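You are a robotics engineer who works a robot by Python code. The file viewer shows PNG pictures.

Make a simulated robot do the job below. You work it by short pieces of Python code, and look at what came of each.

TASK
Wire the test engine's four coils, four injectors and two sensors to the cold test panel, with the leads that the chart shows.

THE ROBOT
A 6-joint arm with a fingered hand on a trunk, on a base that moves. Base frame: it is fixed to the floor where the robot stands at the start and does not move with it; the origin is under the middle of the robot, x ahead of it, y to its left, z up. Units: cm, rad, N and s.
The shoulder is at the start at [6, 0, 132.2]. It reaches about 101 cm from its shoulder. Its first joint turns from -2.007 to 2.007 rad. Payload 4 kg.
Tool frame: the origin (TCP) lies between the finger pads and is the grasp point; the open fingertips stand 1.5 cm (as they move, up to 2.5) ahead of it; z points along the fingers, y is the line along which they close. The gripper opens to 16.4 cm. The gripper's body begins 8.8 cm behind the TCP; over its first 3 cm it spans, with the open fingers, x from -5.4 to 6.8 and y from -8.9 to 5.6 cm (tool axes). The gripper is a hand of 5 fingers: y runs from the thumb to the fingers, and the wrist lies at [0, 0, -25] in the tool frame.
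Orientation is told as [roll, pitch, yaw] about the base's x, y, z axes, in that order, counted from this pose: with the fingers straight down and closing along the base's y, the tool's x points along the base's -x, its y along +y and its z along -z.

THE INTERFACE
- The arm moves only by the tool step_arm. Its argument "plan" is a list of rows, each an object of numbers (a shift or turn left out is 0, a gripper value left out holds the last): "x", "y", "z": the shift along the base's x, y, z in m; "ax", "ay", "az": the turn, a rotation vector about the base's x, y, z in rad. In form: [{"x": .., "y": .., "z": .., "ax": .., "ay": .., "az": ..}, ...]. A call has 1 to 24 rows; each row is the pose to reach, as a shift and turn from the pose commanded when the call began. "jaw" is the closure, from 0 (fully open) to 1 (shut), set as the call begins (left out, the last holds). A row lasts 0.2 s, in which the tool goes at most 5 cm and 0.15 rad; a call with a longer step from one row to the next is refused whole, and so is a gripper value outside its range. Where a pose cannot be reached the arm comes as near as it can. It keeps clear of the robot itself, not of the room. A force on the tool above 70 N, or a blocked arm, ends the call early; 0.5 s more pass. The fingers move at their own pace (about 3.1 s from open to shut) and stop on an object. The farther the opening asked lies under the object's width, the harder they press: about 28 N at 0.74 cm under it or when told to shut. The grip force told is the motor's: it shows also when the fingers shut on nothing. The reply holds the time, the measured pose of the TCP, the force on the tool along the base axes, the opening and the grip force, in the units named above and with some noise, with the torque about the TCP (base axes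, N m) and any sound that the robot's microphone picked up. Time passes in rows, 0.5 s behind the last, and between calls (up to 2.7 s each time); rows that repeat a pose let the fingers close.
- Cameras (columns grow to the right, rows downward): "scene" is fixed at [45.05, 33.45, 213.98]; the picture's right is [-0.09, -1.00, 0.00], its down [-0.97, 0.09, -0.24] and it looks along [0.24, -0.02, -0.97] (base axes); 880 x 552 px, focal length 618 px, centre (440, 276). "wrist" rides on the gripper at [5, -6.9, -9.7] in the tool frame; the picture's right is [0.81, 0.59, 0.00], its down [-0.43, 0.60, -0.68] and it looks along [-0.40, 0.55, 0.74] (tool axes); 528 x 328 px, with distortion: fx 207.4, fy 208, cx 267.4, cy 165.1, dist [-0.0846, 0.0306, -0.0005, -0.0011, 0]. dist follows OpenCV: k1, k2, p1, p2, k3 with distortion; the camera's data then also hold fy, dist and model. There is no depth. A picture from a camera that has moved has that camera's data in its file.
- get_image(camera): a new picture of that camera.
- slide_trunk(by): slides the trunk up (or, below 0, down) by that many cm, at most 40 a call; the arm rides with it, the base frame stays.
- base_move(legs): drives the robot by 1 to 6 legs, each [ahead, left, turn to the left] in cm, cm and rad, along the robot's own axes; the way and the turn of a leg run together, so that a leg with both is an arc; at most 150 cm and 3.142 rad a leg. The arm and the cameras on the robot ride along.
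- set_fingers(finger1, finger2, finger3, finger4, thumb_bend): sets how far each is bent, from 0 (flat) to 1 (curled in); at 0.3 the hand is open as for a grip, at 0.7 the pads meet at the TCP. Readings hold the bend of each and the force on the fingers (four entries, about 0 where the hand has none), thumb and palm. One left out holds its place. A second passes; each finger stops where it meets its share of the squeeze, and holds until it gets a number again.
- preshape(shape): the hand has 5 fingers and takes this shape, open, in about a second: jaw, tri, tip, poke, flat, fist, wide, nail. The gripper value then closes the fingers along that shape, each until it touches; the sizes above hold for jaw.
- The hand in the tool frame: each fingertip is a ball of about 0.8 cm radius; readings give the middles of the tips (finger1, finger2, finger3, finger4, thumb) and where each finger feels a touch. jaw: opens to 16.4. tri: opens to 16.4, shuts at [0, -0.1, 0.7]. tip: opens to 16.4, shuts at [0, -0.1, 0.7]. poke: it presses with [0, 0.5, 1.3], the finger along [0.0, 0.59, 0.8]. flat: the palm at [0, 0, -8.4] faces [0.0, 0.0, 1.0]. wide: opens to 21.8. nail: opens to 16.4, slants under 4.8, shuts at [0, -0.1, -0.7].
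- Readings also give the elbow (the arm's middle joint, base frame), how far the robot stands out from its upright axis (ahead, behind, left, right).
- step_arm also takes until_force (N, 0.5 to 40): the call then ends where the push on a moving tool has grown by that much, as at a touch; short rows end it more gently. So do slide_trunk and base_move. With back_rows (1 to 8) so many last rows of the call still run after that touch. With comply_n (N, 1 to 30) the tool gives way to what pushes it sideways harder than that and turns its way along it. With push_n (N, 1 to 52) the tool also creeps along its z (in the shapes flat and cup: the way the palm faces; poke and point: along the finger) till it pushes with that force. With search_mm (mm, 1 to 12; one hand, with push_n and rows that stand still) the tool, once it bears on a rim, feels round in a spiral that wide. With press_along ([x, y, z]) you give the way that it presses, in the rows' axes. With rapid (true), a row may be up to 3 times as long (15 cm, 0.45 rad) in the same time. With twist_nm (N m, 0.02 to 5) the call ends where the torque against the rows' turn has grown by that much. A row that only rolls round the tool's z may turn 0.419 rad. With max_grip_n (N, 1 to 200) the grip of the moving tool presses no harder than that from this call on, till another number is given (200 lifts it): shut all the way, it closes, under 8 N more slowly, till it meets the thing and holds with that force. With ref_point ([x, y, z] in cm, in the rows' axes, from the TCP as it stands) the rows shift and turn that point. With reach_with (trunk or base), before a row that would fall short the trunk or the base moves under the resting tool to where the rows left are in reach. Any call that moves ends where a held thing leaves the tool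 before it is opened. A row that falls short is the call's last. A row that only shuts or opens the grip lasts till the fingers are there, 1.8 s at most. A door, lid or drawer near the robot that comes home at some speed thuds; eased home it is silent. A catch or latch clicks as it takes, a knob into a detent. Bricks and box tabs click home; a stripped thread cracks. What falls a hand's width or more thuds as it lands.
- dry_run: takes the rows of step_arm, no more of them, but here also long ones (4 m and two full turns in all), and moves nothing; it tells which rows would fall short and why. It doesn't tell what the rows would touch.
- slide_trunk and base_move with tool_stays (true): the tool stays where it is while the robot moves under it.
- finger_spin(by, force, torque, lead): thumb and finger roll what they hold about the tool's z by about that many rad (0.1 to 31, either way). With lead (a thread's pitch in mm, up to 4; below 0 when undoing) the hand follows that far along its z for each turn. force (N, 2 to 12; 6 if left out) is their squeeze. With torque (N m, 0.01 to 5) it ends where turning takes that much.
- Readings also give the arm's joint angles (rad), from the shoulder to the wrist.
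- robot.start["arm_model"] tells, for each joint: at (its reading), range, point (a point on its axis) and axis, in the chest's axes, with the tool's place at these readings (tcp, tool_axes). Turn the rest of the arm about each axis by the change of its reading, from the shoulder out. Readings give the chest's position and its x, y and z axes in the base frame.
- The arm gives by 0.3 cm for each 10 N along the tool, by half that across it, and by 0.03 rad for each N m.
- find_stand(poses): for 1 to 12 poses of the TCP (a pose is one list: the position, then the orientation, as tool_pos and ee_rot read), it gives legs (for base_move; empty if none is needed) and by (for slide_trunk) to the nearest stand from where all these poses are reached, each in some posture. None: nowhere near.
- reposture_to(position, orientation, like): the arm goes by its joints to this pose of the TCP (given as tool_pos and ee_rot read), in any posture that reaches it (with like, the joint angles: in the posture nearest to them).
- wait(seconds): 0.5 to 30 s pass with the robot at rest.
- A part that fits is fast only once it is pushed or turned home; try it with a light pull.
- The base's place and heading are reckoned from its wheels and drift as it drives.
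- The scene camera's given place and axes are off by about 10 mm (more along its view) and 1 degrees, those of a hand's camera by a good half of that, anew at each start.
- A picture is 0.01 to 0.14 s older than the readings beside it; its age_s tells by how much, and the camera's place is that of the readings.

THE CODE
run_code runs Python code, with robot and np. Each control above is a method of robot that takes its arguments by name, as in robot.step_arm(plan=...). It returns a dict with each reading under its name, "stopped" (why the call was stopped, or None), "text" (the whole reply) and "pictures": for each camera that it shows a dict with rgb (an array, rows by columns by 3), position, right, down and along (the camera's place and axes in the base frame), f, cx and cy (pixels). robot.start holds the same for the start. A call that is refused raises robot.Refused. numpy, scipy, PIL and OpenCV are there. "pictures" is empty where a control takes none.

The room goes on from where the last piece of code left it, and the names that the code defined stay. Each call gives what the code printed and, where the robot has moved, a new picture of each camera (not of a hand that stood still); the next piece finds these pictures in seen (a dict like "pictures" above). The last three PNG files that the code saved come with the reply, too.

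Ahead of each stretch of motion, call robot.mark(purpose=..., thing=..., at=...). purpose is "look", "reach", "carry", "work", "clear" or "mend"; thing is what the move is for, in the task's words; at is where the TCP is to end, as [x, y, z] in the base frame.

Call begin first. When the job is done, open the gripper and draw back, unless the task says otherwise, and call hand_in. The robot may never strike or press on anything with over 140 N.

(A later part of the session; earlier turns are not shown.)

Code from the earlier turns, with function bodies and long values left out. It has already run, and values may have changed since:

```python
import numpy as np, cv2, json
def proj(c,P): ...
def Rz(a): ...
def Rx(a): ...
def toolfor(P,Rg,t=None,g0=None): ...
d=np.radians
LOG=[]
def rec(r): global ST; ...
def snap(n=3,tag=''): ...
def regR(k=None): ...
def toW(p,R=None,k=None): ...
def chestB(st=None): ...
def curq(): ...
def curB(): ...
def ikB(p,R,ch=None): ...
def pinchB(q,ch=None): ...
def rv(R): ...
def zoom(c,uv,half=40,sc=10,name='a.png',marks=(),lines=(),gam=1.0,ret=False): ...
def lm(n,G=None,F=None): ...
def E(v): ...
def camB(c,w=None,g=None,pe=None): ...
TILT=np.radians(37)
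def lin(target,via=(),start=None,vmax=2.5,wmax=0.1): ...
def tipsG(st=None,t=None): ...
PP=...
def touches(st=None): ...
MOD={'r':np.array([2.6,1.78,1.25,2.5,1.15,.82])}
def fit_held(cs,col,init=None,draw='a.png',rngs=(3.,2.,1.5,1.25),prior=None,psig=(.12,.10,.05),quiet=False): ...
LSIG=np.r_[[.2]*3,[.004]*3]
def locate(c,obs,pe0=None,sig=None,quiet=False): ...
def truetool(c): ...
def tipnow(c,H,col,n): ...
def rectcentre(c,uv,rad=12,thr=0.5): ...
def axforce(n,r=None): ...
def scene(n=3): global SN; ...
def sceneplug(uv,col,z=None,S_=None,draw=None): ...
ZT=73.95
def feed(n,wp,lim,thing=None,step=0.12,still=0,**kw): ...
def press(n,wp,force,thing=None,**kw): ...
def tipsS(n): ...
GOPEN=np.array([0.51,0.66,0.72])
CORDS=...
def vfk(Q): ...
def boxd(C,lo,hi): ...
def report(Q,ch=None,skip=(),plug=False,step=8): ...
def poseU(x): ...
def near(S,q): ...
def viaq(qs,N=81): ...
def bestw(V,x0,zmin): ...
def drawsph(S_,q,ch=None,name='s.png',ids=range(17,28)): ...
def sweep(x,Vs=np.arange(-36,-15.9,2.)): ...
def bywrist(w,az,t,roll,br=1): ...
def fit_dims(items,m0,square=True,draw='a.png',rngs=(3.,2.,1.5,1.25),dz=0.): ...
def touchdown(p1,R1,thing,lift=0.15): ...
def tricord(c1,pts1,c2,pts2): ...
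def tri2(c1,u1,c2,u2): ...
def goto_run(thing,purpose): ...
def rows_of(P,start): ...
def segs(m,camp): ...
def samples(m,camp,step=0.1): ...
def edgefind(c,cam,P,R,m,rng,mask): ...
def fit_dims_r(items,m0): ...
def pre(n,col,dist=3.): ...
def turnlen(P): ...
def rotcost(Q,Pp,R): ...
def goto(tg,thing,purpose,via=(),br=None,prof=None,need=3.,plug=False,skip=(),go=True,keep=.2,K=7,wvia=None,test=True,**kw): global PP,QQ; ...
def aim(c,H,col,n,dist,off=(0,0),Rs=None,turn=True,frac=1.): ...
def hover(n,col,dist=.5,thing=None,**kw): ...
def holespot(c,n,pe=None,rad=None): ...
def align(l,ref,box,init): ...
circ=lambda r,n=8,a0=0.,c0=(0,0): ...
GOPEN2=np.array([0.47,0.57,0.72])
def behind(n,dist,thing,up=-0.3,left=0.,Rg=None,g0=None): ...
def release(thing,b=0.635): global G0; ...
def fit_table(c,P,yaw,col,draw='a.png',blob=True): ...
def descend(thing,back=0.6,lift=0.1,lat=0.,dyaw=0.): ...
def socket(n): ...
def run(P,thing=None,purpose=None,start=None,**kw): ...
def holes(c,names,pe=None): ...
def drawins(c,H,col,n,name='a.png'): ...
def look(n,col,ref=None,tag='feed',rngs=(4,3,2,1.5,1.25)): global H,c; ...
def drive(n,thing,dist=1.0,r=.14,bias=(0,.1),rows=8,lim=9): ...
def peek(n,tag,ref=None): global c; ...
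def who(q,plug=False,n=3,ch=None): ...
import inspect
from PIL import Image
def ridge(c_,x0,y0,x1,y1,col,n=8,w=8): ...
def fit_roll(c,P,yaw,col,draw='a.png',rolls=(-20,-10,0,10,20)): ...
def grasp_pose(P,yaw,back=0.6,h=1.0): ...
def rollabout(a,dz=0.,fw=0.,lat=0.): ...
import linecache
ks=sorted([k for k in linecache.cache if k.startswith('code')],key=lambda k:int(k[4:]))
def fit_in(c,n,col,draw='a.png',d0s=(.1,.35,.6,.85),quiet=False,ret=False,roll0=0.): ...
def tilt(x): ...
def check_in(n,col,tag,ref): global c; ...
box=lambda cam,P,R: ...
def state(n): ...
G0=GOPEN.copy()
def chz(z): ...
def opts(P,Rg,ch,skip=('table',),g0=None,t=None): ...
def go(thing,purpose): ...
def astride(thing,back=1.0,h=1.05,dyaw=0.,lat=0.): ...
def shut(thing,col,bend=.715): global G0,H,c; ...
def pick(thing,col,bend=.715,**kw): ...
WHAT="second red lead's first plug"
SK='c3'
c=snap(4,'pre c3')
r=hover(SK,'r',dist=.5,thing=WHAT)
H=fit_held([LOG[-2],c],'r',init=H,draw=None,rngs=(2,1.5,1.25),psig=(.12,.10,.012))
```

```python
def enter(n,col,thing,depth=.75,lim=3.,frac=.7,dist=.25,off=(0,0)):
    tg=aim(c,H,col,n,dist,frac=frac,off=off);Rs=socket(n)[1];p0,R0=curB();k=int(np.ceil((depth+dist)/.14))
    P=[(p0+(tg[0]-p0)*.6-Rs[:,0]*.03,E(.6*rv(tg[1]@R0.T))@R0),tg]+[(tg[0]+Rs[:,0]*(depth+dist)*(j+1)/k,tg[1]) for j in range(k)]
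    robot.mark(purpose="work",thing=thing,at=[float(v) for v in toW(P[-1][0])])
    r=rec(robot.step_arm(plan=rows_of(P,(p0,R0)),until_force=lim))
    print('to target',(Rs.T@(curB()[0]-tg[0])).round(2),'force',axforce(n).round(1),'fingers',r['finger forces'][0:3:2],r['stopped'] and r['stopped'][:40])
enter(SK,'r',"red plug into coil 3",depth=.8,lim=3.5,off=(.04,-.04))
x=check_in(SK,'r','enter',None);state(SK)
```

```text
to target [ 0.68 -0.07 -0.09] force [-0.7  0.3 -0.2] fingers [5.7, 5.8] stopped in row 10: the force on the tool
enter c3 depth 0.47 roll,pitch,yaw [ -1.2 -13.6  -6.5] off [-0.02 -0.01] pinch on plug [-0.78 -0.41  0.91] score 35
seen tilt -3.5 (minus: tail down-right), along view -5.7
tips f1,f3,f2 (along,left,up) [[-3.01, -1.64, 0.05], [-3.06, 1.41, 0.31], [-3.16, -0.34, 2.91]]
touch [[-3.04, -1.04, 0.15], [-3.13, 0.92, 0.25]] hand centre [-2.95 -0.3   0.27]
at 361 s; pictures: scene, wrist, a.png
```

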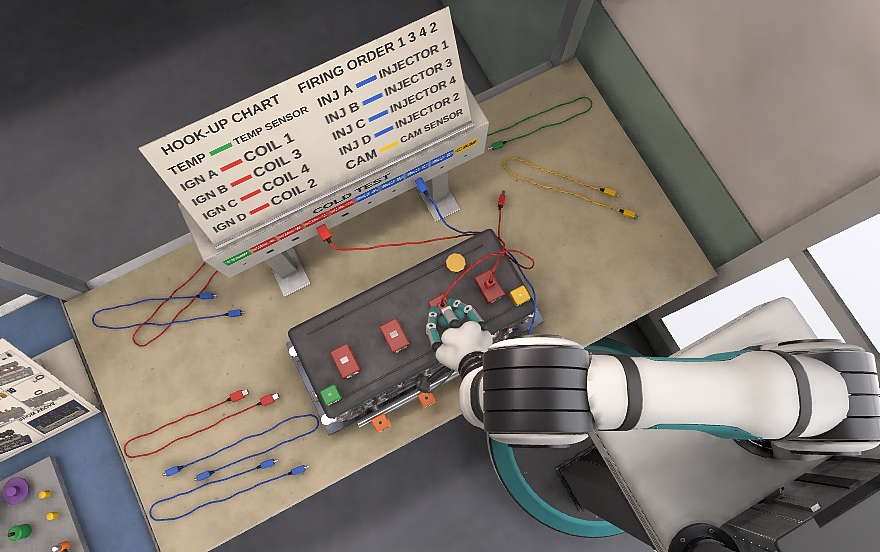

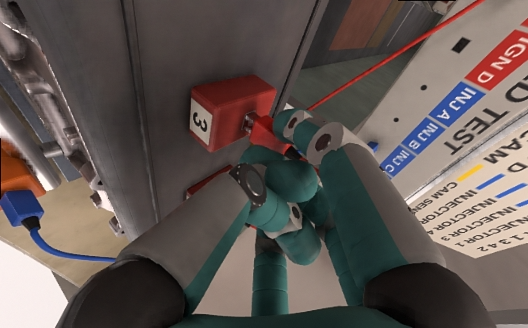

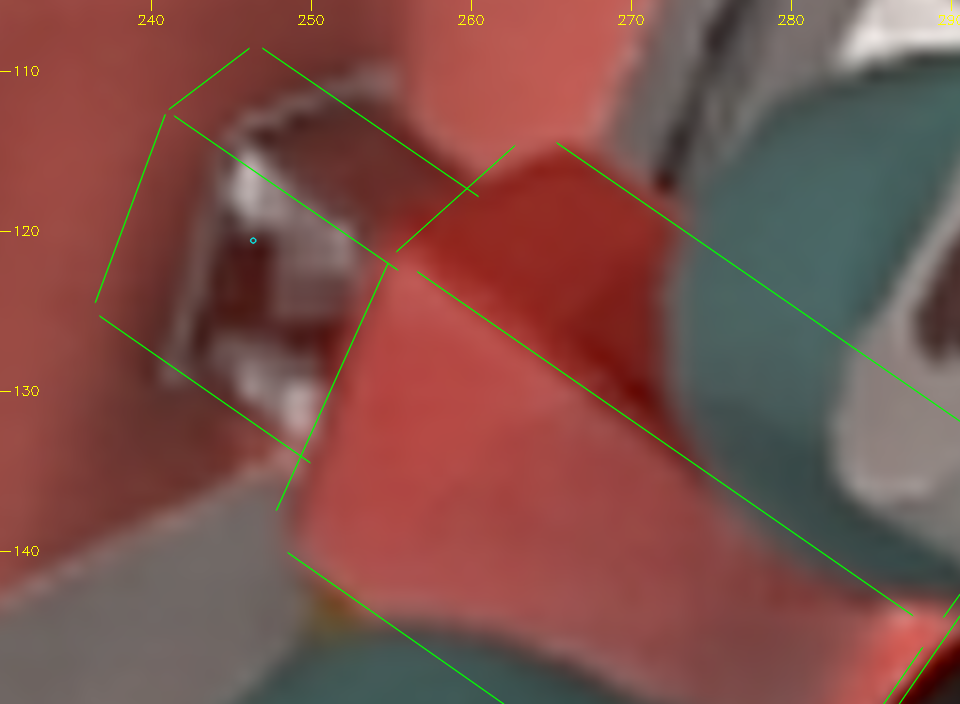

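```python
pe0=c['pe'].copy();locate(c,{'c3':(248.1,119.6)},c['pe'],sig=np.r_[[.08]*3,LSIG[3:]],quiet=False);cref=c
r=press(SK,circ(.17,7,0.)+[(0,0,0)]*2,4.,"red plug into coil 3")
pe=c['pe'];c=snap(3,'press c3');c['pe']=pe;state(SK)
Image.fromarray(np.hstack([zoom(l,(258,124),(28,24),14,None,gam=.7,ret=True) for l in(cref,c)])).save('a.png')
```

```text
pose error [-0.08 -0.02 -0.08] [-0.02  0.08 -0.02] res [-0.1  0.1]
moved [0.32 0.15 0.28] force [-3.1 -0.3  0.4] fingers 6.4 6.5 []
touch [[-2.82, -0.9, 0.47], [-2.78, 1.11, 0.61]] hand centre [-2.59 -0.11  0.64]
at 363 s; pictures: scene, wrist, a.png
```

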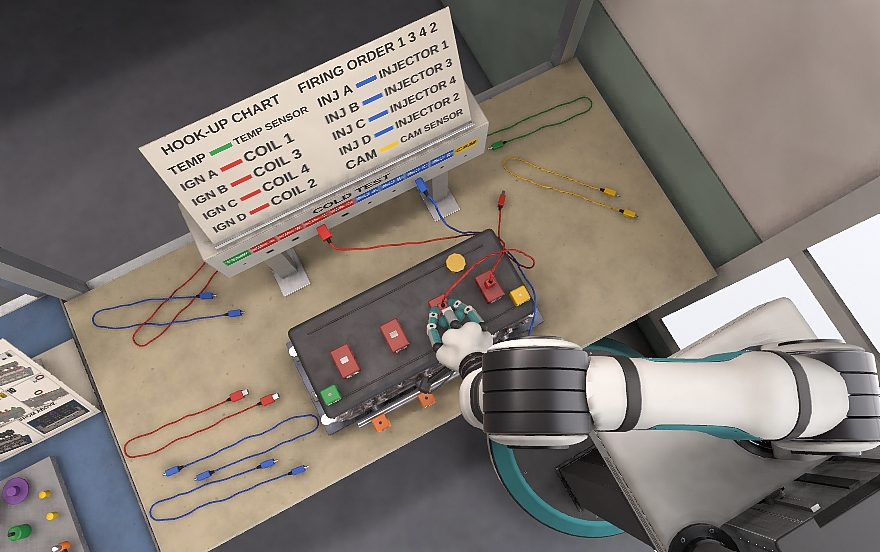

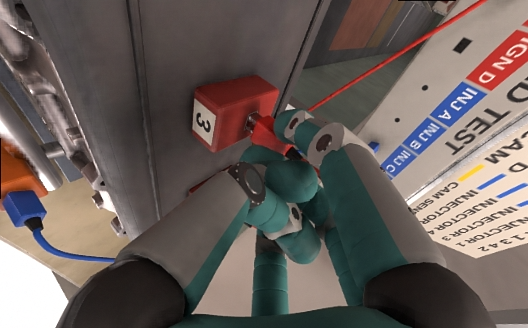

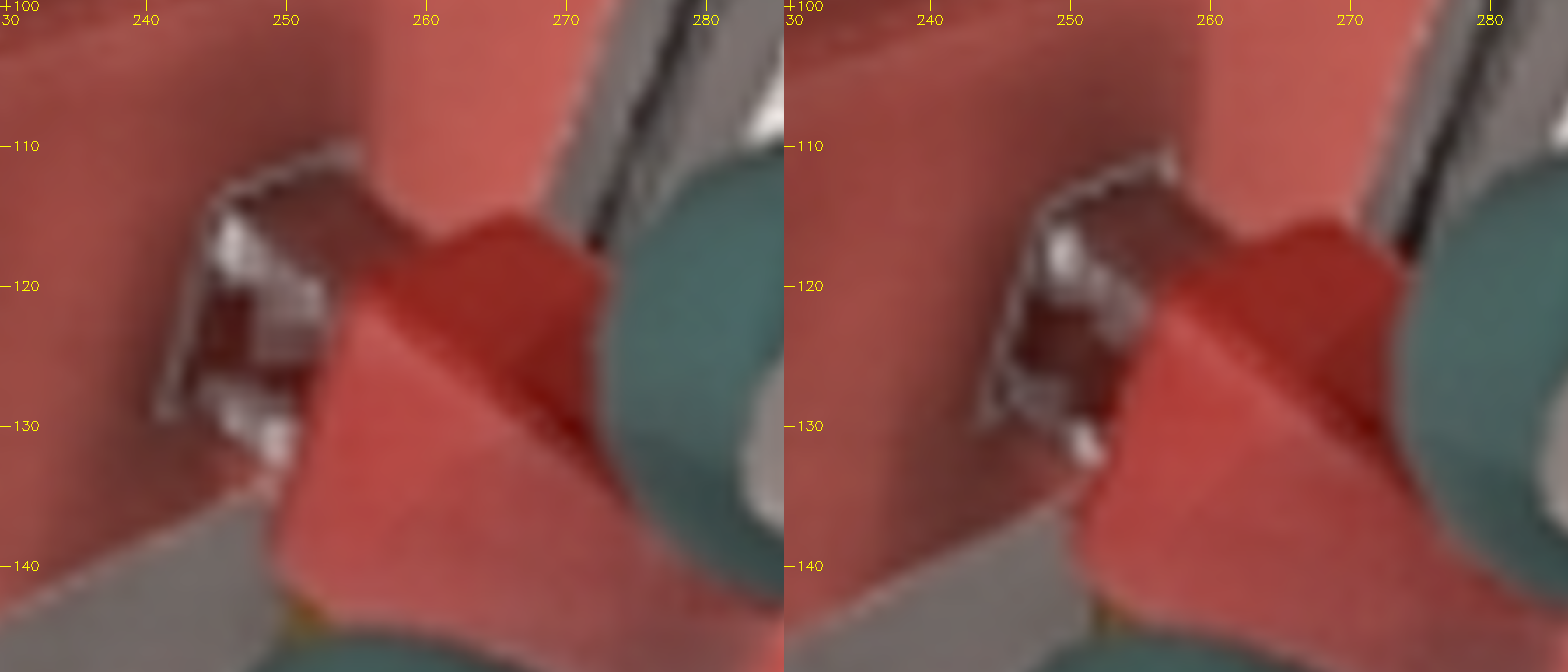

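```python
print([(i,l['tag']) for i,l in enumerate(LOG[:61])])
```

```text
[(0, 'start'), (1, 'above R1'), (2, 'way'), (3, 'look R1a'), (4, 'first'), (5, 'tuck'), (6, 'tuck'), (7, 'at R1a'), (8, 'closed R1a'), (9, 'reopen R1a'), (10, 'bad2'), (11, 'free'), (12, 'turned'), (13, 'thumb in'), (14, 'look R1a 2'), (15, 'at R1a 2'), (16, 'closed 2'), (17, 'lifted'), (18, 'over c4'), (19, 'firm'), (20, 'hover c4'), (21, 'touch c4'), (22, 'push c4'), (23, 'search c4'), (24, 'push2 c4'), (25, 'behind c4'), (26, 'relief c4'), (27, 'press c4'), (28, 'pull c4'), (29, 'open c4'), (30, 'pulled c4'), (31, 'repressed c4'), (32, 'look R1b'), (33, 'look R1b'), (34, 'down R1b'), (35, 'held R1b'), (36, 'pre IGNC'), (37, 'hover IGNC'), (38, 'mouth IGNC'), (39, 'feed IGNC'), (40, 'feed IGNC'), (41, 'mouth IGNC'), (42, 'feed pIGNC'), (43, 'press pIGNC'), (44, 'press pIGNC'), (45, 'behind IGNC'), (46, 'relief IGNC'), (47, 'home IGNC'), (48, 'again'), (49, 'again'), (50, 'again'), (51, 'home IGNC'), (52, 'home IGNC'), (53, 'mouth gap'), (54, 'over Bu'), (55, 'held Bu'), (56, 'Bu up'), (57, 'Bu low'), (58, 'Bu laid'), (59, 'look BA'), (60, "held blue lead's first plug")]
at 363 s; pictures: none, as the robot has not moved
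```

```python
ims=[]
for i,n in[(21,'c4'),(22,'c4'),(23,'c4'),(24,'c4'),(25,'c4'),(27,'c4'),(42,'pIGNC'),(43,'pIGNC'),(44,'pIGNC')]:
    l=LOG[i];uv=proj(camB(l,pe=l.get('pe')),lm(n));im=zoom(l,uv+[10,5],(26,20),10,None,gam=.7,ret=True);cv2.putText(im,l['tag'],(100,390),0,.7,(255,255,255),2);ims.append(im)
    p,R=truetool(l);S_,Rs=socket(n);t=touches(l['st']);F=Rs.T@regR(l['stand'])[0]@np.array(l['st']['wrist_force'])
    print(l['tag'],'F',F.round(1),l['st']['finger forces'][0:3:2],[None if t[k] is None else ((p+R@np.array(t[k])-S_)@Rs).round(2).tolist() for k in(0,2)])
Image.fromarray(np.vstack([np.hstack(ims[k:k+3]) for k in(0,3,6)])).save('a.png')
```

```text
touch c4 F [-0.6 -0.8  0.2] [5.4, 4.9] [[-2.6, -0.98, 0.05], [-2.79, 0.91, 0.24]]
push c4 F [-1.9  0.5  0.9] [5.0, 4.9] [[-2.45, -0.96, 0.04], [-2.52, 1.01, 0.25]]
search c4 F [-1.1  0.2 -1.4] [5.4, 4.8] [[-1.89, -1.15, 0.58], [-2.08, 0.63, 0.77]]
push2 c4 F [-5.9  0.1  1.4] [6.0, 5.9] [[-1.13, -1.23, 0.47], [-1.32, 0.8, 0.59]]
behind c4 F [ 0.5 -0.3 -0.6] [0.0, 0.0] [None, None]
press c4 F [-0.6 -0.1 -0.2] [1.3, 0.7] [[-3.27, -0.73, 0.07], [-3.58, 0.12, 0.17]]
feed pIGNC F [-1.7 -0.8 -0.8] [5.9, 5.1] [[-2.74, -1.07, -0.28], [-2.46, 0.84, 0.02]]
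press pIGNC F [-3.2 -2.  -0.5] [6.4, 5.1] [[-2.76, -1.0, 0.08], [-2.35, 1.02, 0.34]]
press pIGNC F [-2.3 -0.1 -1.5] [5.9, 5.9] [[-2.34, -1.19, 0.14], [-1.98, 0.7, 0.42]]
at 363 s; pictures: a.png
```

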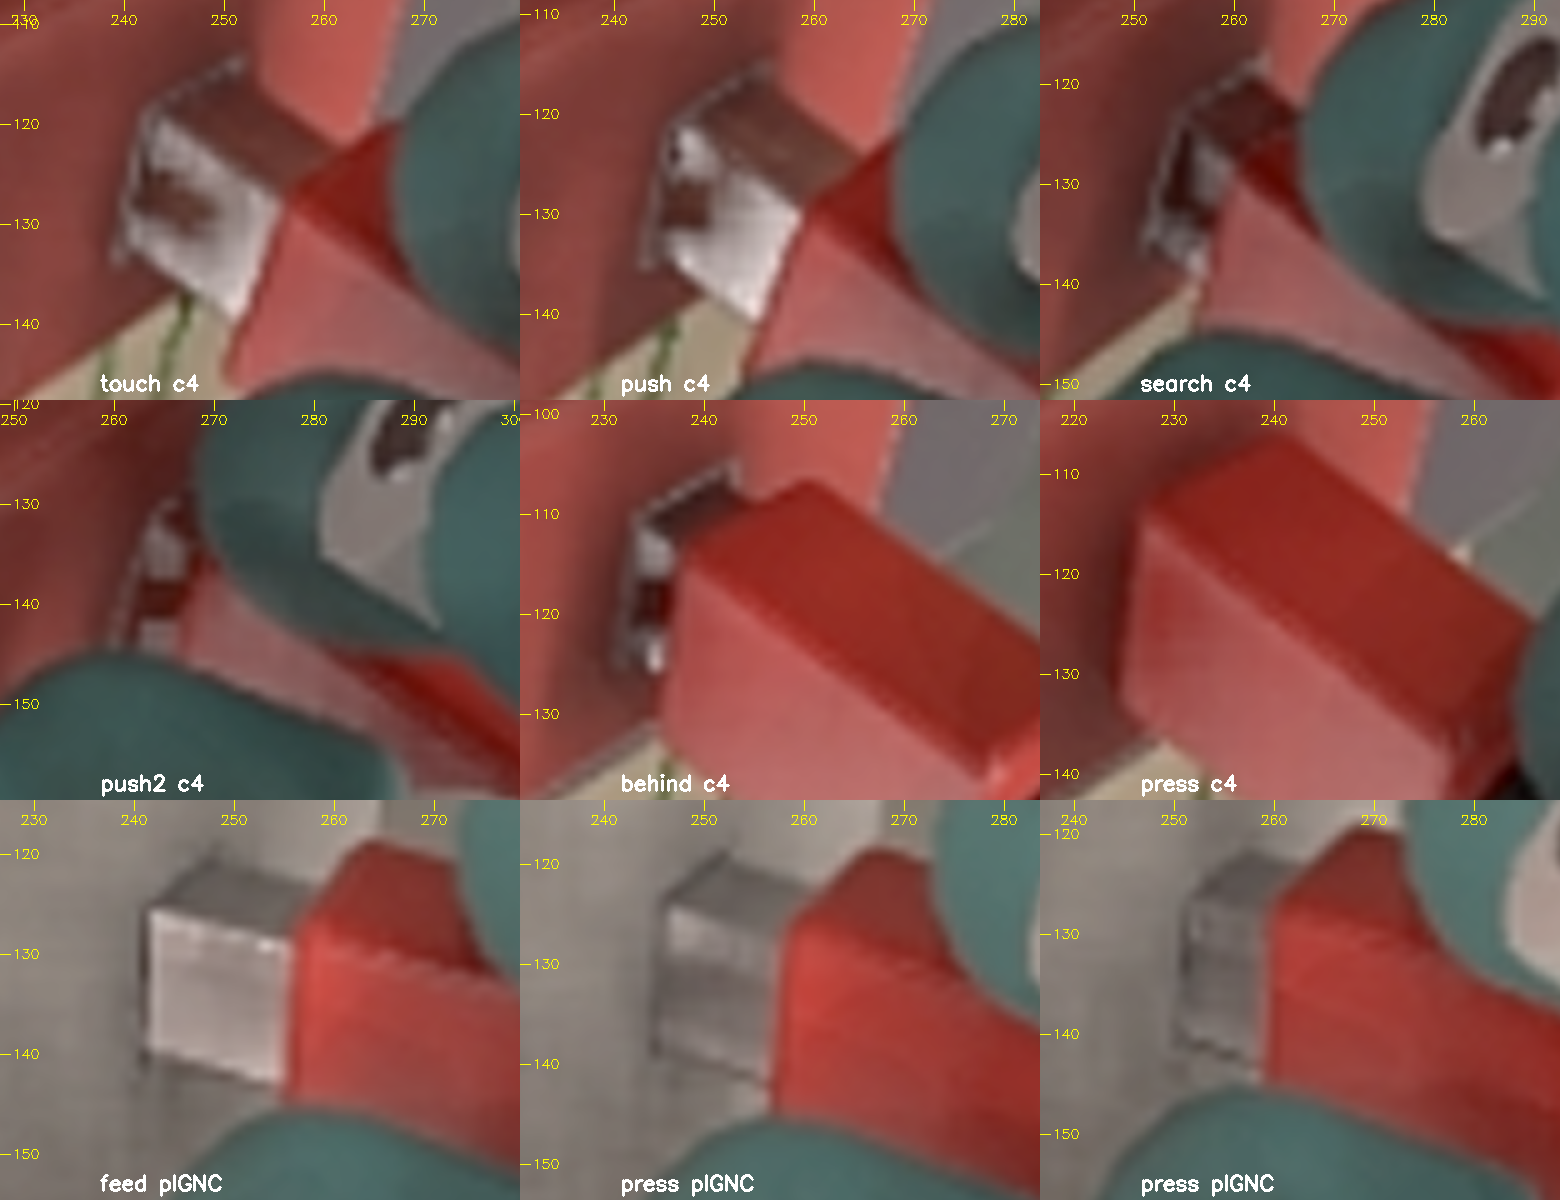

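```python
r=feed(SK,[(0.2,-0.08,0.0),(0.7,-0.08,0.03)],4.5,"red plug into coil 3",step=.12)
pe=c['pe'];c=snap(3,'feed c3');c['pe']=pe;state(SK)
zoom(c,(260,125),(28,24),16,'a.png',gam=.7)
```

```text
moved [ 0.24 -0.29 -0.09] force [-3.9  1.2  1.2] fingers 5.8 6.3 ['stopped in row 7: the force on the tool changed by as much as was asked; the commanded pos']
touch [[-2.53, -1.0, 0.29], [-2.64, 0.85, 0.41]] hand centre [-2.28 -0.32  0.56]
at 365 s; pictures: scene, wrist, a.png
```

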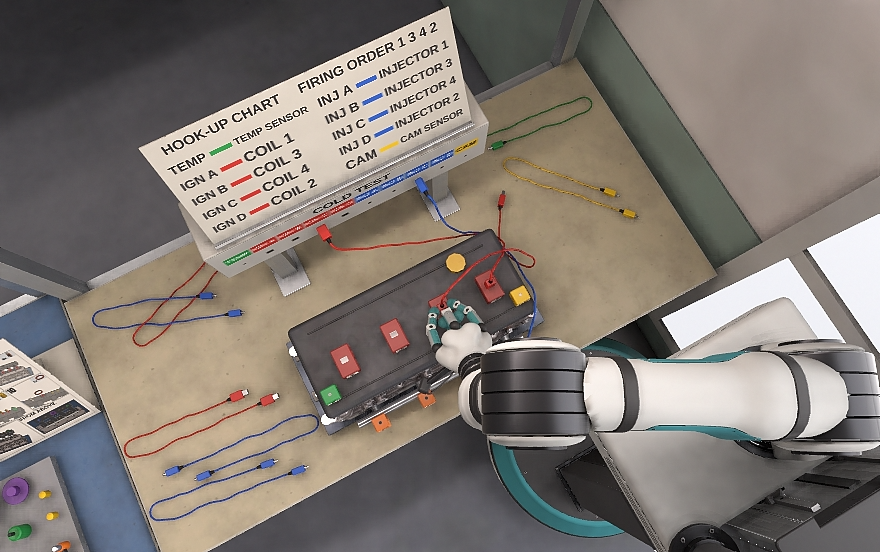

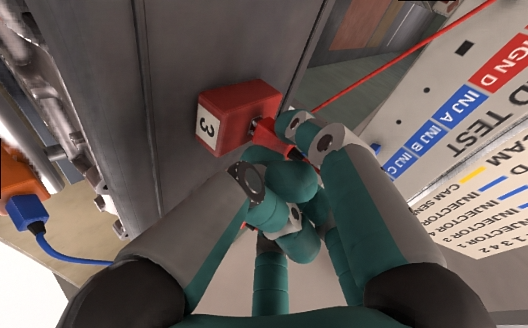

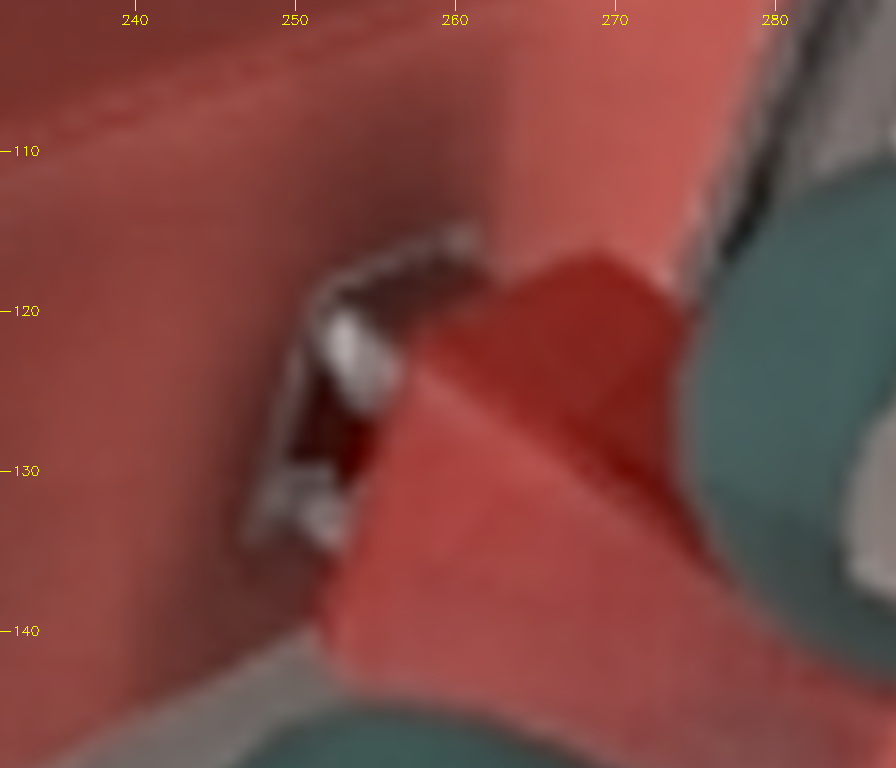

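```python
OPENB={'r':.62,'b':.635,'y':.635,'g':.635}
def regrip(n,col,thing,dist=4.7,up=-.2,left=0.,bend=None):
    global G0,c
    robot.mark(purpose="work",thing=thing,at=[float(v) for v in ST['tool_pos']])
    r=rec(robot.set_fingers(finger1=OPENB[col],finger3=OPENB[col]));G0=(GOPEN if col=='r' else GOPEN2).copy()
    if abs(r['bend'][0]-OPENB[col])>.03 or abs(r['bend'][2]-OPENB[col])>.03: print('!! bends',r['bend']);return
    S_,Rs=socket(n);p,R=toolfor(S_+Rs@[-dist,left,up],Rs,g0=G0);pe=c.get('pe',np.zeros(6));tg=(p-pe[:3],E(pe[3:]).T@R)
    r=run(lin(tg,vmax=1.5,wmax=.08),thing,"work");q=tipsS(n)
    c=snap(3,'behind '+n);c['pe']=pe
    return q
regrip(SK,'r',"rear of the red plug in coil 3",dist=4.75)
x=fit_in(c,SK,'r',d0s=(.4,.6,.8))
```

```text
tips f1,f3,f2 (along,left,up) [[-4.87, -2.23, -0.24], [-4.78, 2.35, -0.24], [-4.44, 0.07, 2.27]]
behind c3 depth 0.73 roll,pitch,yaw [-0.7  1.   2.6] off [-0.01  0.02] pinch on plug [-2.95  0.26 -0.34] score 68
at 367 s; pictures: scene, wrist, a.png
```

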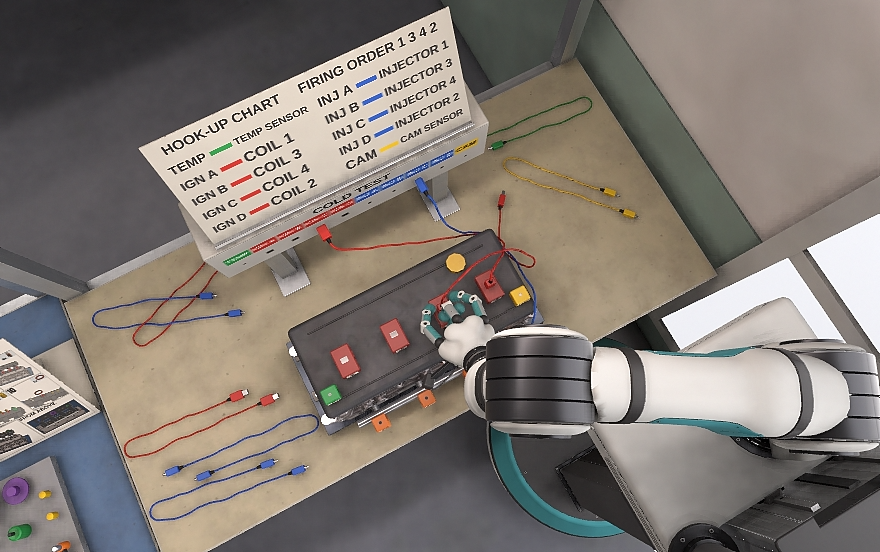

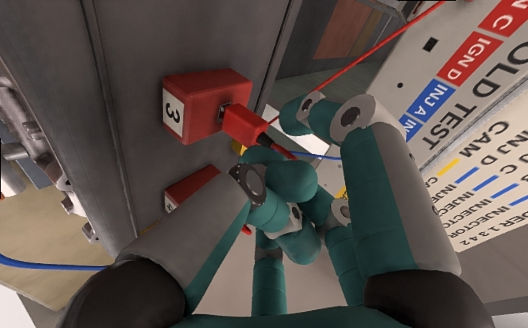

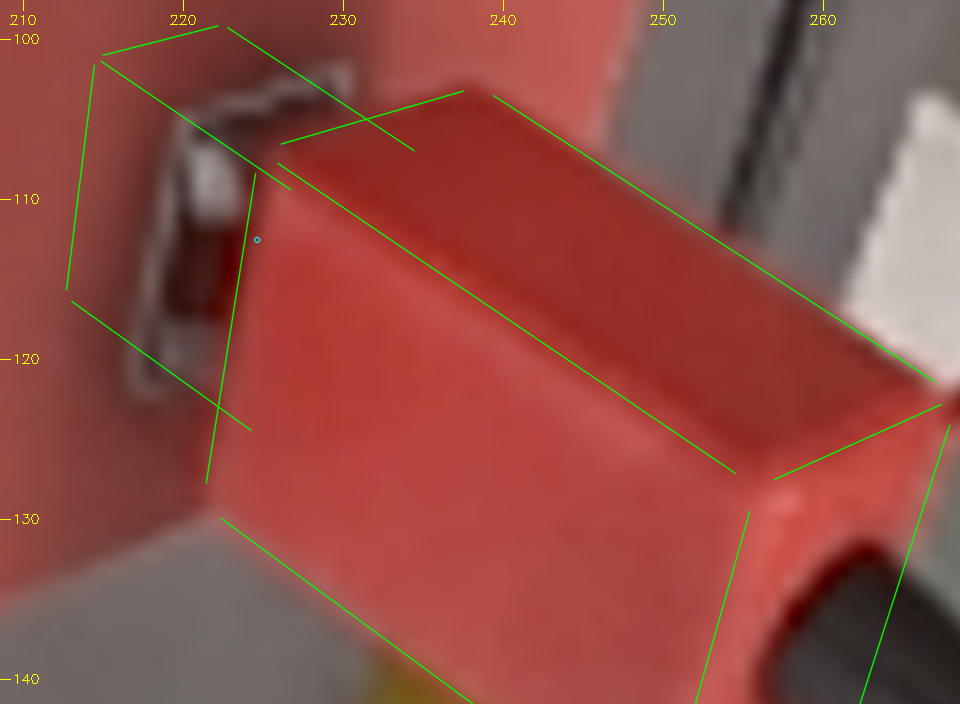

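```python
REAR={'r':3.98,'b':3.69}
def home(n,col,thing,depth,bend=None,up=.1,rise=.35,lim=17,left=0.):
    r=rec(robot.set_fingers(finger1=bend or(.69 if col=='r' else .70),finger3=bend or(.69 if col=='r' else .70)));q=tipsS(n);print(r['finger forces'][0:3:2])
    m=q[:2].mean(0);gap=max(.15,-m[0]-(MOD[col][3]+MOD[col][0]/2-depth)-.72);rest=MOD[col][3]-MOD[col][0]/2-depth
    l,u=np.clip(left-m[1],-.3,.3)*.7,np.clip(up-m[2],-.3,.3)*.7;print('gap %.2f rest %.2f'%(gap,rest),round(l,2),round(u,2))
    r=feed(n,[(gap*.7,l,u),(gap+.25,l,u+.05),(gap+rest+1.0,l,u+rise)],lim,thing,step=.15);return 'snap' in r['text']
ok=home(SK,'r',"red plug home in coil 3",.65)
x=check_in(SK,'r','home',None);state(SK)
```

```text
tips f1,f3,f2 (along,left,up) [[-4.37, -0.89, 0.05], [-4.4, 1.15, 0.11], [-4.46, -0.04, 2.25]]
[0.2, 0.1]
gap 0.33 rest 0.57 -0.09 0.01
moved [1.25 0.01 0.25] force [0.6 2.1 0.1] fingers 0.5 2.6 ['heard: snap', 'stopped in row 14: the force on the tool changed by as much as was asked; the commanded po']
home c3 depth 0.84 roll,pitch,yaw [-1.5  8.4  3.3] off [0.09 0.08] pinch on plug [-1.44  0.23 -0.42] score 22
seen tilt 2.7 (minus: tail down-right), along view 17.7
tips f1,f3,f2 (along,left,up) [[-3.33, -1.05, 0.23], [-3.36, 1.07, 0.3], [-3.2, -0.04, 2.5]]
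touch [[-3.33, -0.29, 0.13], [-2.81, 0.84, -0.16]] hand centre [-3.1  -0.1  -0.15]
at 371 s; pictures: scene, wrist, a.png
```

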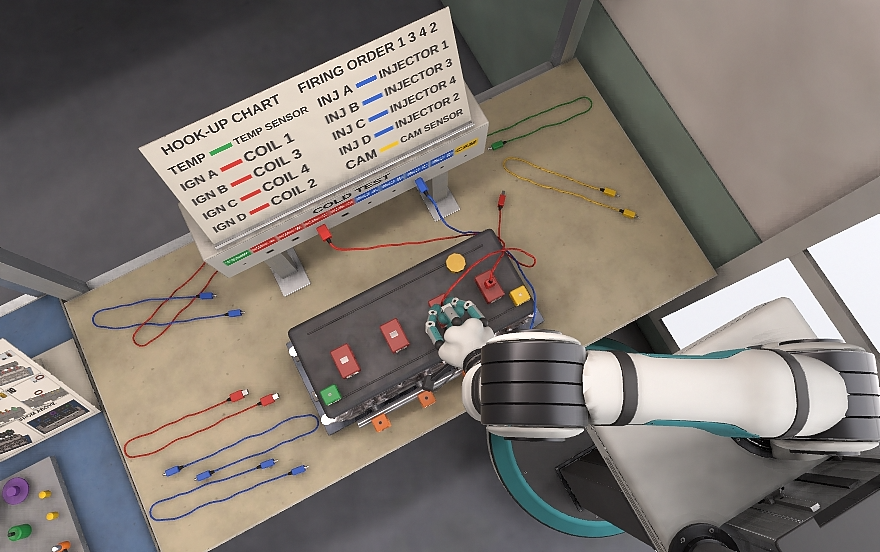

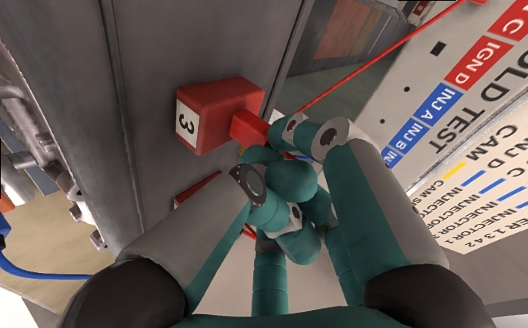

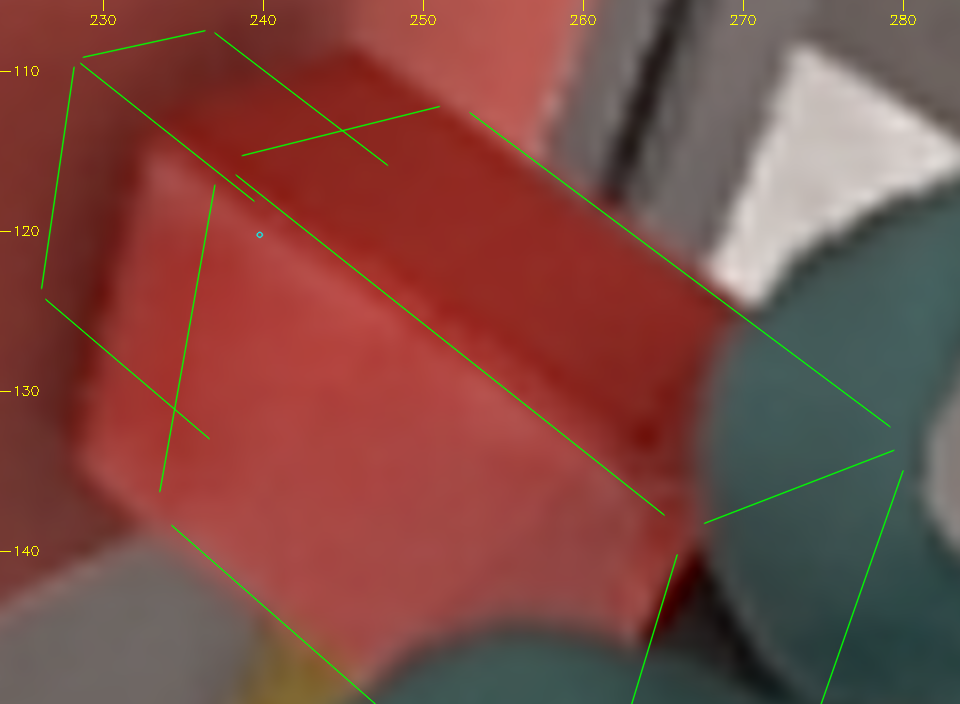

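```python
release("red plug in coil 3",.62);print(ST['bend']);SN=scene()
PLUG,PYAW=sceneplug((502,198),'r');zoom(SN,(490,245),(65,65),7,'s.png',gam=.75)
ch=chestB()
for dy in(0,10,20): print(dy,[(o,who(np.array(o[0]),n=3)[1:]) for o in opts(np.array([PLUG[0],PLUG[1],75.1])-.7*Rz(PYAW+d(dy))[:,0],Rz(PYAW+d(dy)),ch)])
```

```text
fingers [0.1, 0.1, 0.0, 0.0, 0.0, 0.0] []
[0.62, 0.81, 0.62, 0.91, 1.0]
scene plug [ 94.67 -24.44  74.75] yaw -34
0 [(([-0.21, 1.75, 1.2, -2.09, 0.53, 0.35], 0.77, -2.6), [(-2.7, 'R1', 26), (-2.1, 'B4', 25)]), (([-0.21, 1.75, 1.2, 1.05, -0.53, -2.79], 0.21, -2.6), [(-2.7, 'R1', 26), (-2.1, 'B4', 25)])]
10 [(([-0.16, 1.73, 1.27, -2.42, 0.53, 0.47], 0.45, -2.1), [(-1.4, 'engine', 26), (-0.5, 'B4', 25)]), (([-0.16, 1.73, 1.27, 0.73, -0.53, -2.67], 0.33, -2.1), [(-1.4, 'engine', 26), (-0.4, 'B4', 25)])]
20 [(([-0.1, 1.72, 1.31, -2.72, 0.54, 0.56], 0.15, 0.0), [(0.3, 'table', 0), (1.0, 'engine', 26)]), (([-0.1, 1.72, 1.31, 0.43, -0.54, -2.58], 0.42, 0.0), [(0.3, 'table', 0), (1.0, 'engine', 26)])]
at 372 s; pictures: scene, wrist, s.png
```

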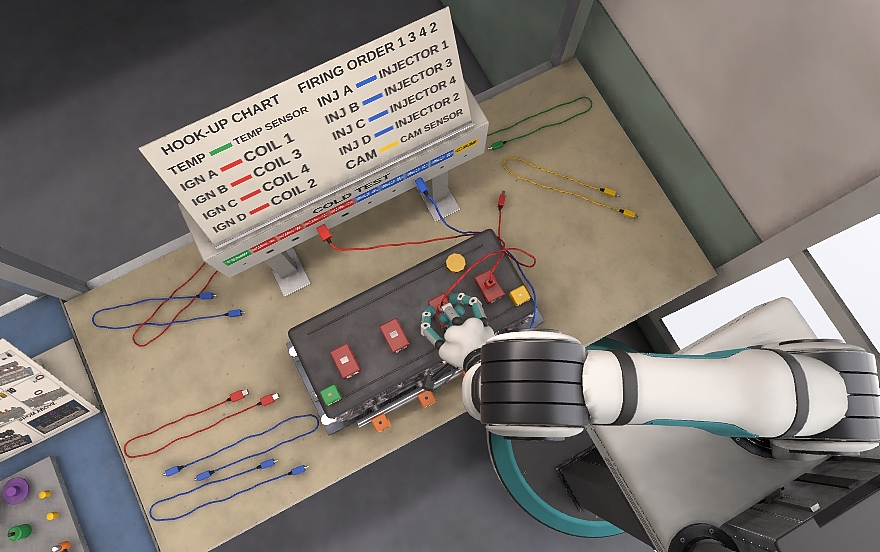

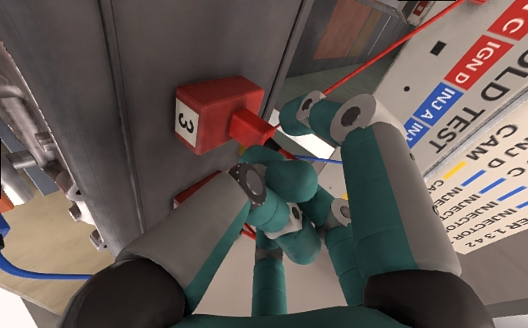

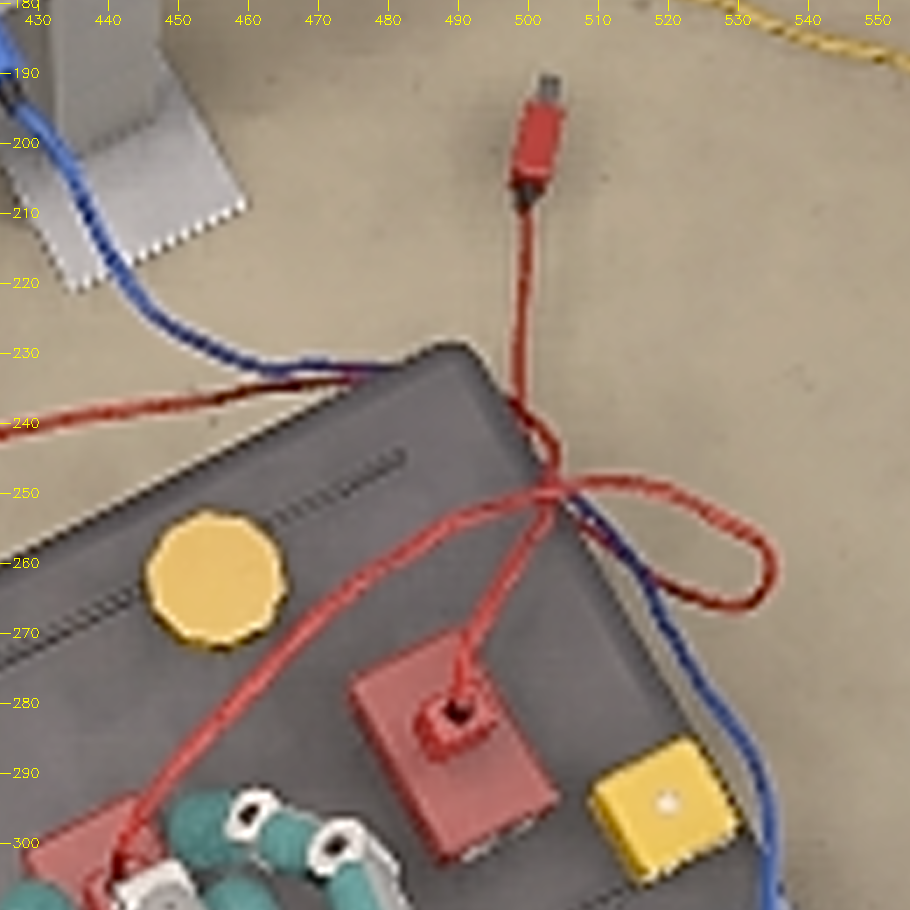

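```python
CORDS['C3']=np.array([[74.2,2.8,96.5],[74.2,2.8,101.5],[75.5,1,104],[79,-6,103],[80.5,-12,100.5],[78.5,-17,95]])
for nm,P_,yaw,roll,t in[('look',(91.3,-22.6,80.5),-28,0,16),('grip',(94.1,-24.1,75.3),-28,0,16),('grip',(94.1,-24.1,75.3),-30,0,10),('set',(88.5,-34,75.6),-35,28,16),('set',(88.5,-34,75.6),-20,28,16),('regrip',(88.5,-35,75.1),-35,0,28),('regrip',(88.5,-35,75.1),-60,0,26),('regrip',(88.5,-35,75.1),-20,0,37)]:
    print(nm,yaw,roll,t,opts(P_,Rz(d(yaw))@Rx(d(roll)),ch,t=d(t)))
print(opts(lm('pIGNB')-[3,0,0],np.eye(3),ch,t=d(26)),[who(q,n=3) for q in ikB(*toolfor(lm('pIGNB')-[2.6,0,0],np.eye(3),d(26)))])
```

```text
look -28 0 16 [([-0.11, 1.5, 1.41, -1.52, 0.16, -0.4], 1.16, 1.5), ([-0.11, 1.5, 1.41, 1.62, -0.16, 2.74], 0.26, 1.5)]
grip -28 0 16 [([-0.07, 1.69, 1.12, -1.01, 0.18, -0.95], 1.02, 4.1), ([-0.07, 1.69, 1.12, 2.14, -0.18, 2.19], 0.73, 4.1)]
grip -30 0 10 [([-0.05, 1.71, 1.04, -0.36, 0.27, -1.58], 1.0, 2.5), ([-0.05, 1.71, 1.04, 2.78, -0.27, 1.56], 0.08, 2.5)]
set -35 28 16 [([0.36, 1.67, 1.39, 2.28, 0.5, 1.84], 0.58, 12.1), ([0.36, 1.67, 1.39, -0.86, -0.5, -1.3], 0.91, 12.1)]
set -20 28 16 [([0.41, 1.69, 1.29, 1.83, 0.5, 2.01], 0.91, 12.0), ([0.41, 1.69, 1.29, -1.31, -0.5, -1.13], 0.91, 12.0)]
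regrip -35 0 28 [([0.08, 1.66, 1.4, -2.51, 0.42, 0.53], 0.36, 6.8), ([0.08, 1.66, 1.4, 0.64, -0.42, -2.61], 0.39, 6.8)]
regrip -60 0 26 [([0.02, 1.67, 1.28, -1.71, 0.39, 0.2], 1.02, 5.6), ([0.02, 1.67, 1.28, 1.44, -0.39, -2.94], 0.06, 5.6)]
regrip -20 0 37 [([0.13, 1.7, 1.46, 0.23, -0.67, -2.5], 0.5, 8.4)]
[([-0.78, 1.22, 1.1, -0.61, 0.57, -1.24], 0.84, 1.0), ([-0.78, 1.22, 1.1, 2.53, -0.57, 1.9], 0.33, 1.0)] [[(0.6, 'panel', 15), (1.1, 'R1', 1), (2.7, 'chart0', 16)], [(0.6, 'panel', 15), (1.1, 'R1', 1), (2.7, 'chart0', 16)]]
at 372 s; pictures: none, as the robot has not moved
```

```python
WHAT="second red lead's other plug";pm=pinchB(curq());T0=TILT
tg=toolfor(np.array([PLUG[0],PLUG[1]-.5,ZT+1.2])+Rz(d(-28))@[-3.4,0,5.4],Rz(d(-28)),d(16))
goto(tg,WHAT,"reach",via=[pm+[-3,0,1.2],(69,-2,113),(77,-20,115),(89,-25,97)],br=0,keep=.4,prof=[(.12,.01),(.8,.95)],K=8,vmax=4.,wmax=.13,need=3.,test=False)
print(QQ[::16].round(2),len(PP))
```

```text
min clear 0.42 at 0 (sphere 11), margin 0.14, min|j6| 0.00, rows 23
[74, 3, 100]:0.4 [71, 3, 105]:2.0 [71, -1, 111]:5.4 [73, -11, 114]:9.6 [77, -20, 115]:12.1 [83, -23, 109]:6.8 [88, -25, 99]:4.2 [91, -25, 90]:3.7 [92, -23, 81]:2.3
[-1.05  1.16  2.11  0.98 -1.    0.77] -> [-0.09  1.5   1.4  -1.49  0.15 -0.45] turn [2.94, 2.75]
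[[-1.05  1.16  2.11  0.98 -1.    0.77]
 [-0.77  0.59  2.42  0.6  -0.32  0.25]
 [-0.29  0.37  2.42  0.11  0.21 -0.27]
 [-0.08  0.58  2.19 -0.35  0.25 -0.54]
 [-0.05  1.07  1.79 -0.91  0.16 -0.54]
 [-0.09  1.5   1.4  -1.49  0.15 -0.45]] 25
at 372 s; pictures: none, as the robot has not moved
```

```python
r=go(WHAT,"reach")
c=snap(4,'look R2A');SN=scene()
MOD['rs']=np.array([2.77,1.38,1.81,2.6,.77,1.21]);
P_,y_=PLUG.copy(),PYAW
PLUG,PYAW,PROLL=fit_roll(c,P_,y_,'rs',rolls=(0,))
Image.fromarray((255*(c['rgb']/255.)**.7).astype(np.uint8)).resize((1320,820),Image.LANCZOS).save('w.png')
```

```text
at [-0.1   1.49  1.41 -1.52  0.16 -0.4 ] off [0.05 0.23 0.15] fingers 0.0 0.0 []
fit [ 94.54 -24.14] yaw,roll [-43.3  -1. ] score 84
at 379 s; pictures: scene, wrist, a.png, w.png
```

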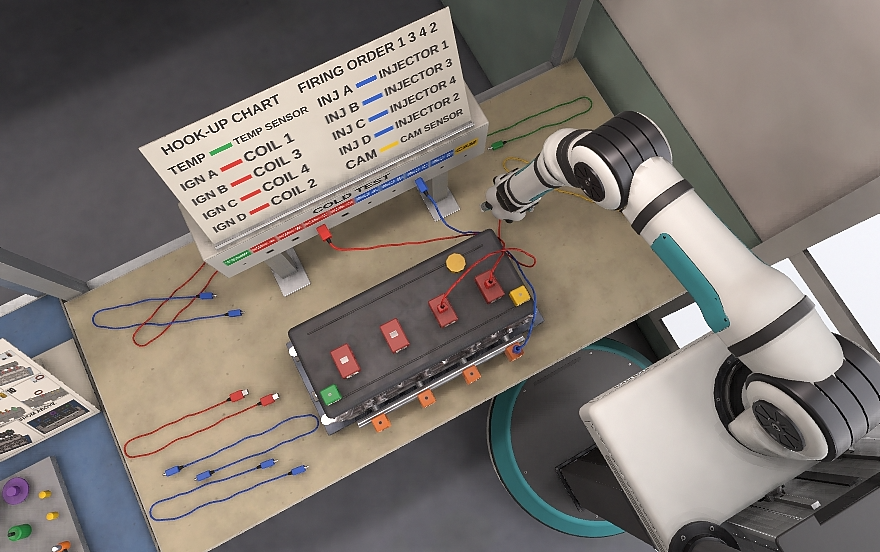

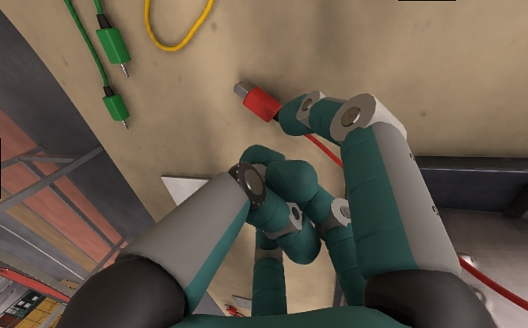

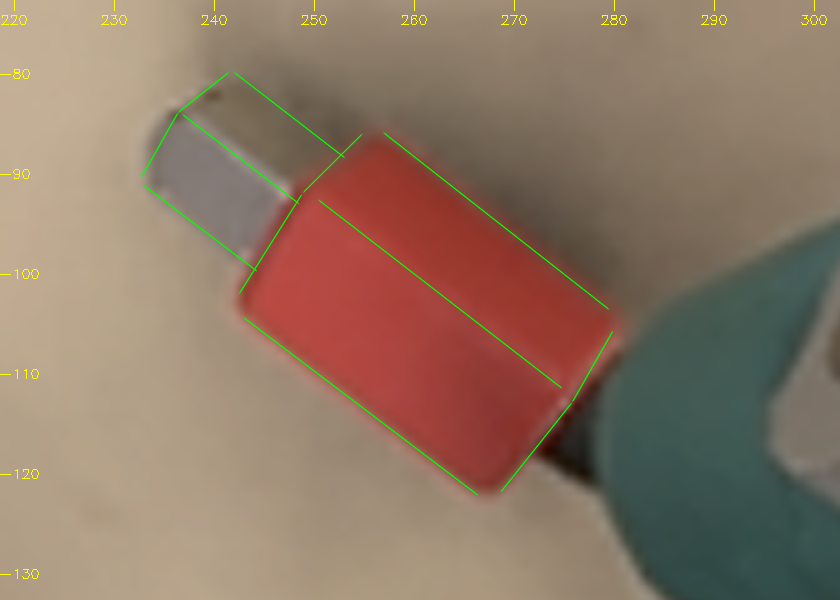

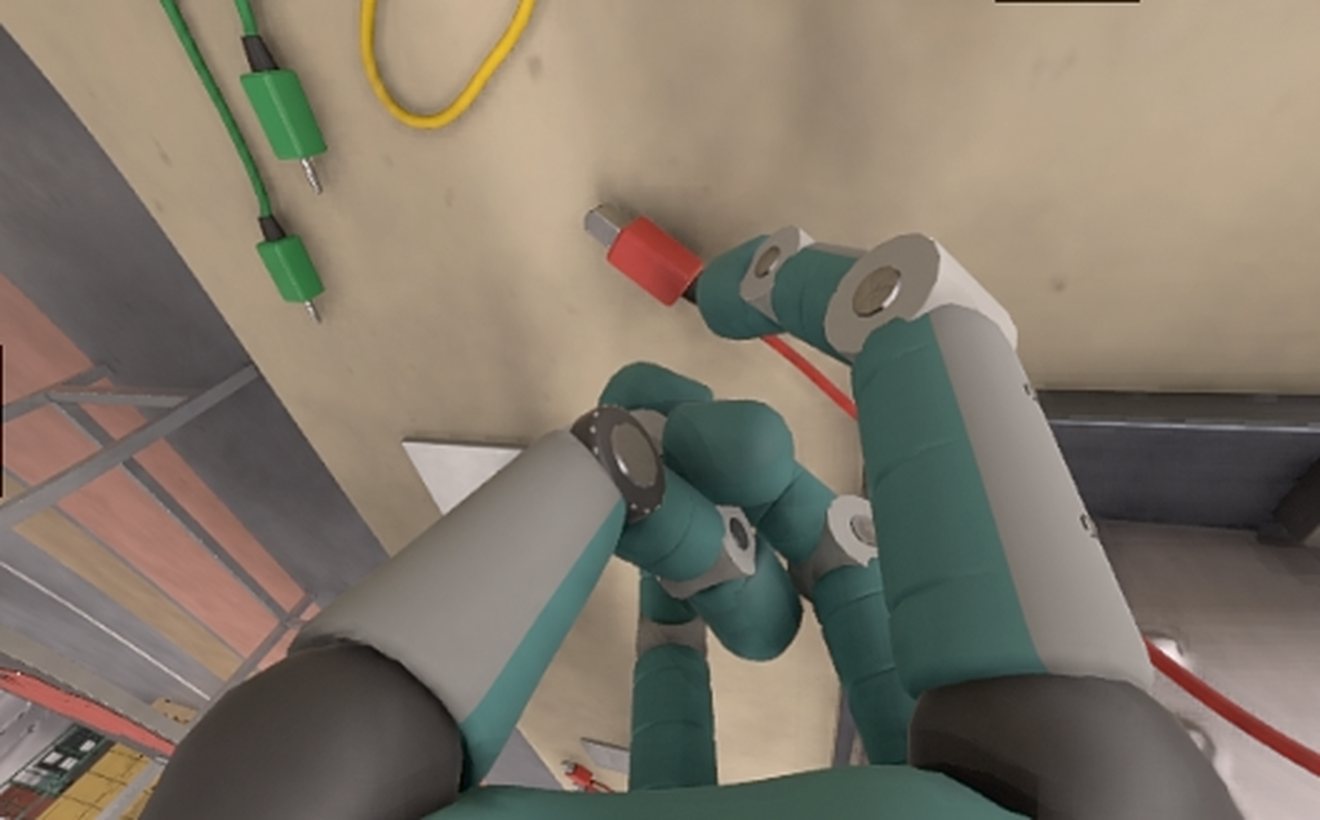

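```python
TILT=d(16)
tg=grasp_pose(PLUG,PYAW+d(5),.45,1.35);print([who(q) for q in ikB(*tg)][0])
q=astride(WHAT,back=.45,h=1.35,dyaw=d(5))
if max(ST['finger forces'])<.4: shut(WHAT,'rs',.715)
```

```text
[(0.4, 'table', 0), (3.6, 'panel', 26), (3.7, 'engine', 26)]
tips f1,f3 (fwd,left,above table) [[0.09, -2.4, 1.43], [-0.39, 2.2, 1.37]]
bend [0.66, 0.66] fingers [5.8, 0.0, 5.8, 0.0]
tips f1,f3 (fwd,left,above table) [[0.24, -1.39, 1.29], [-0.08, 1.13, 1.19]]
held: centre [ 0.05 -0.01 -0.11] roll,pitch,yaw [-2.   3.2 -2.4] sd [2.3 1.1 1. ] tip [ 2.64 -0.12 -0.25] score 44
at 381 s; pictures: scene, wrist, a.png
```

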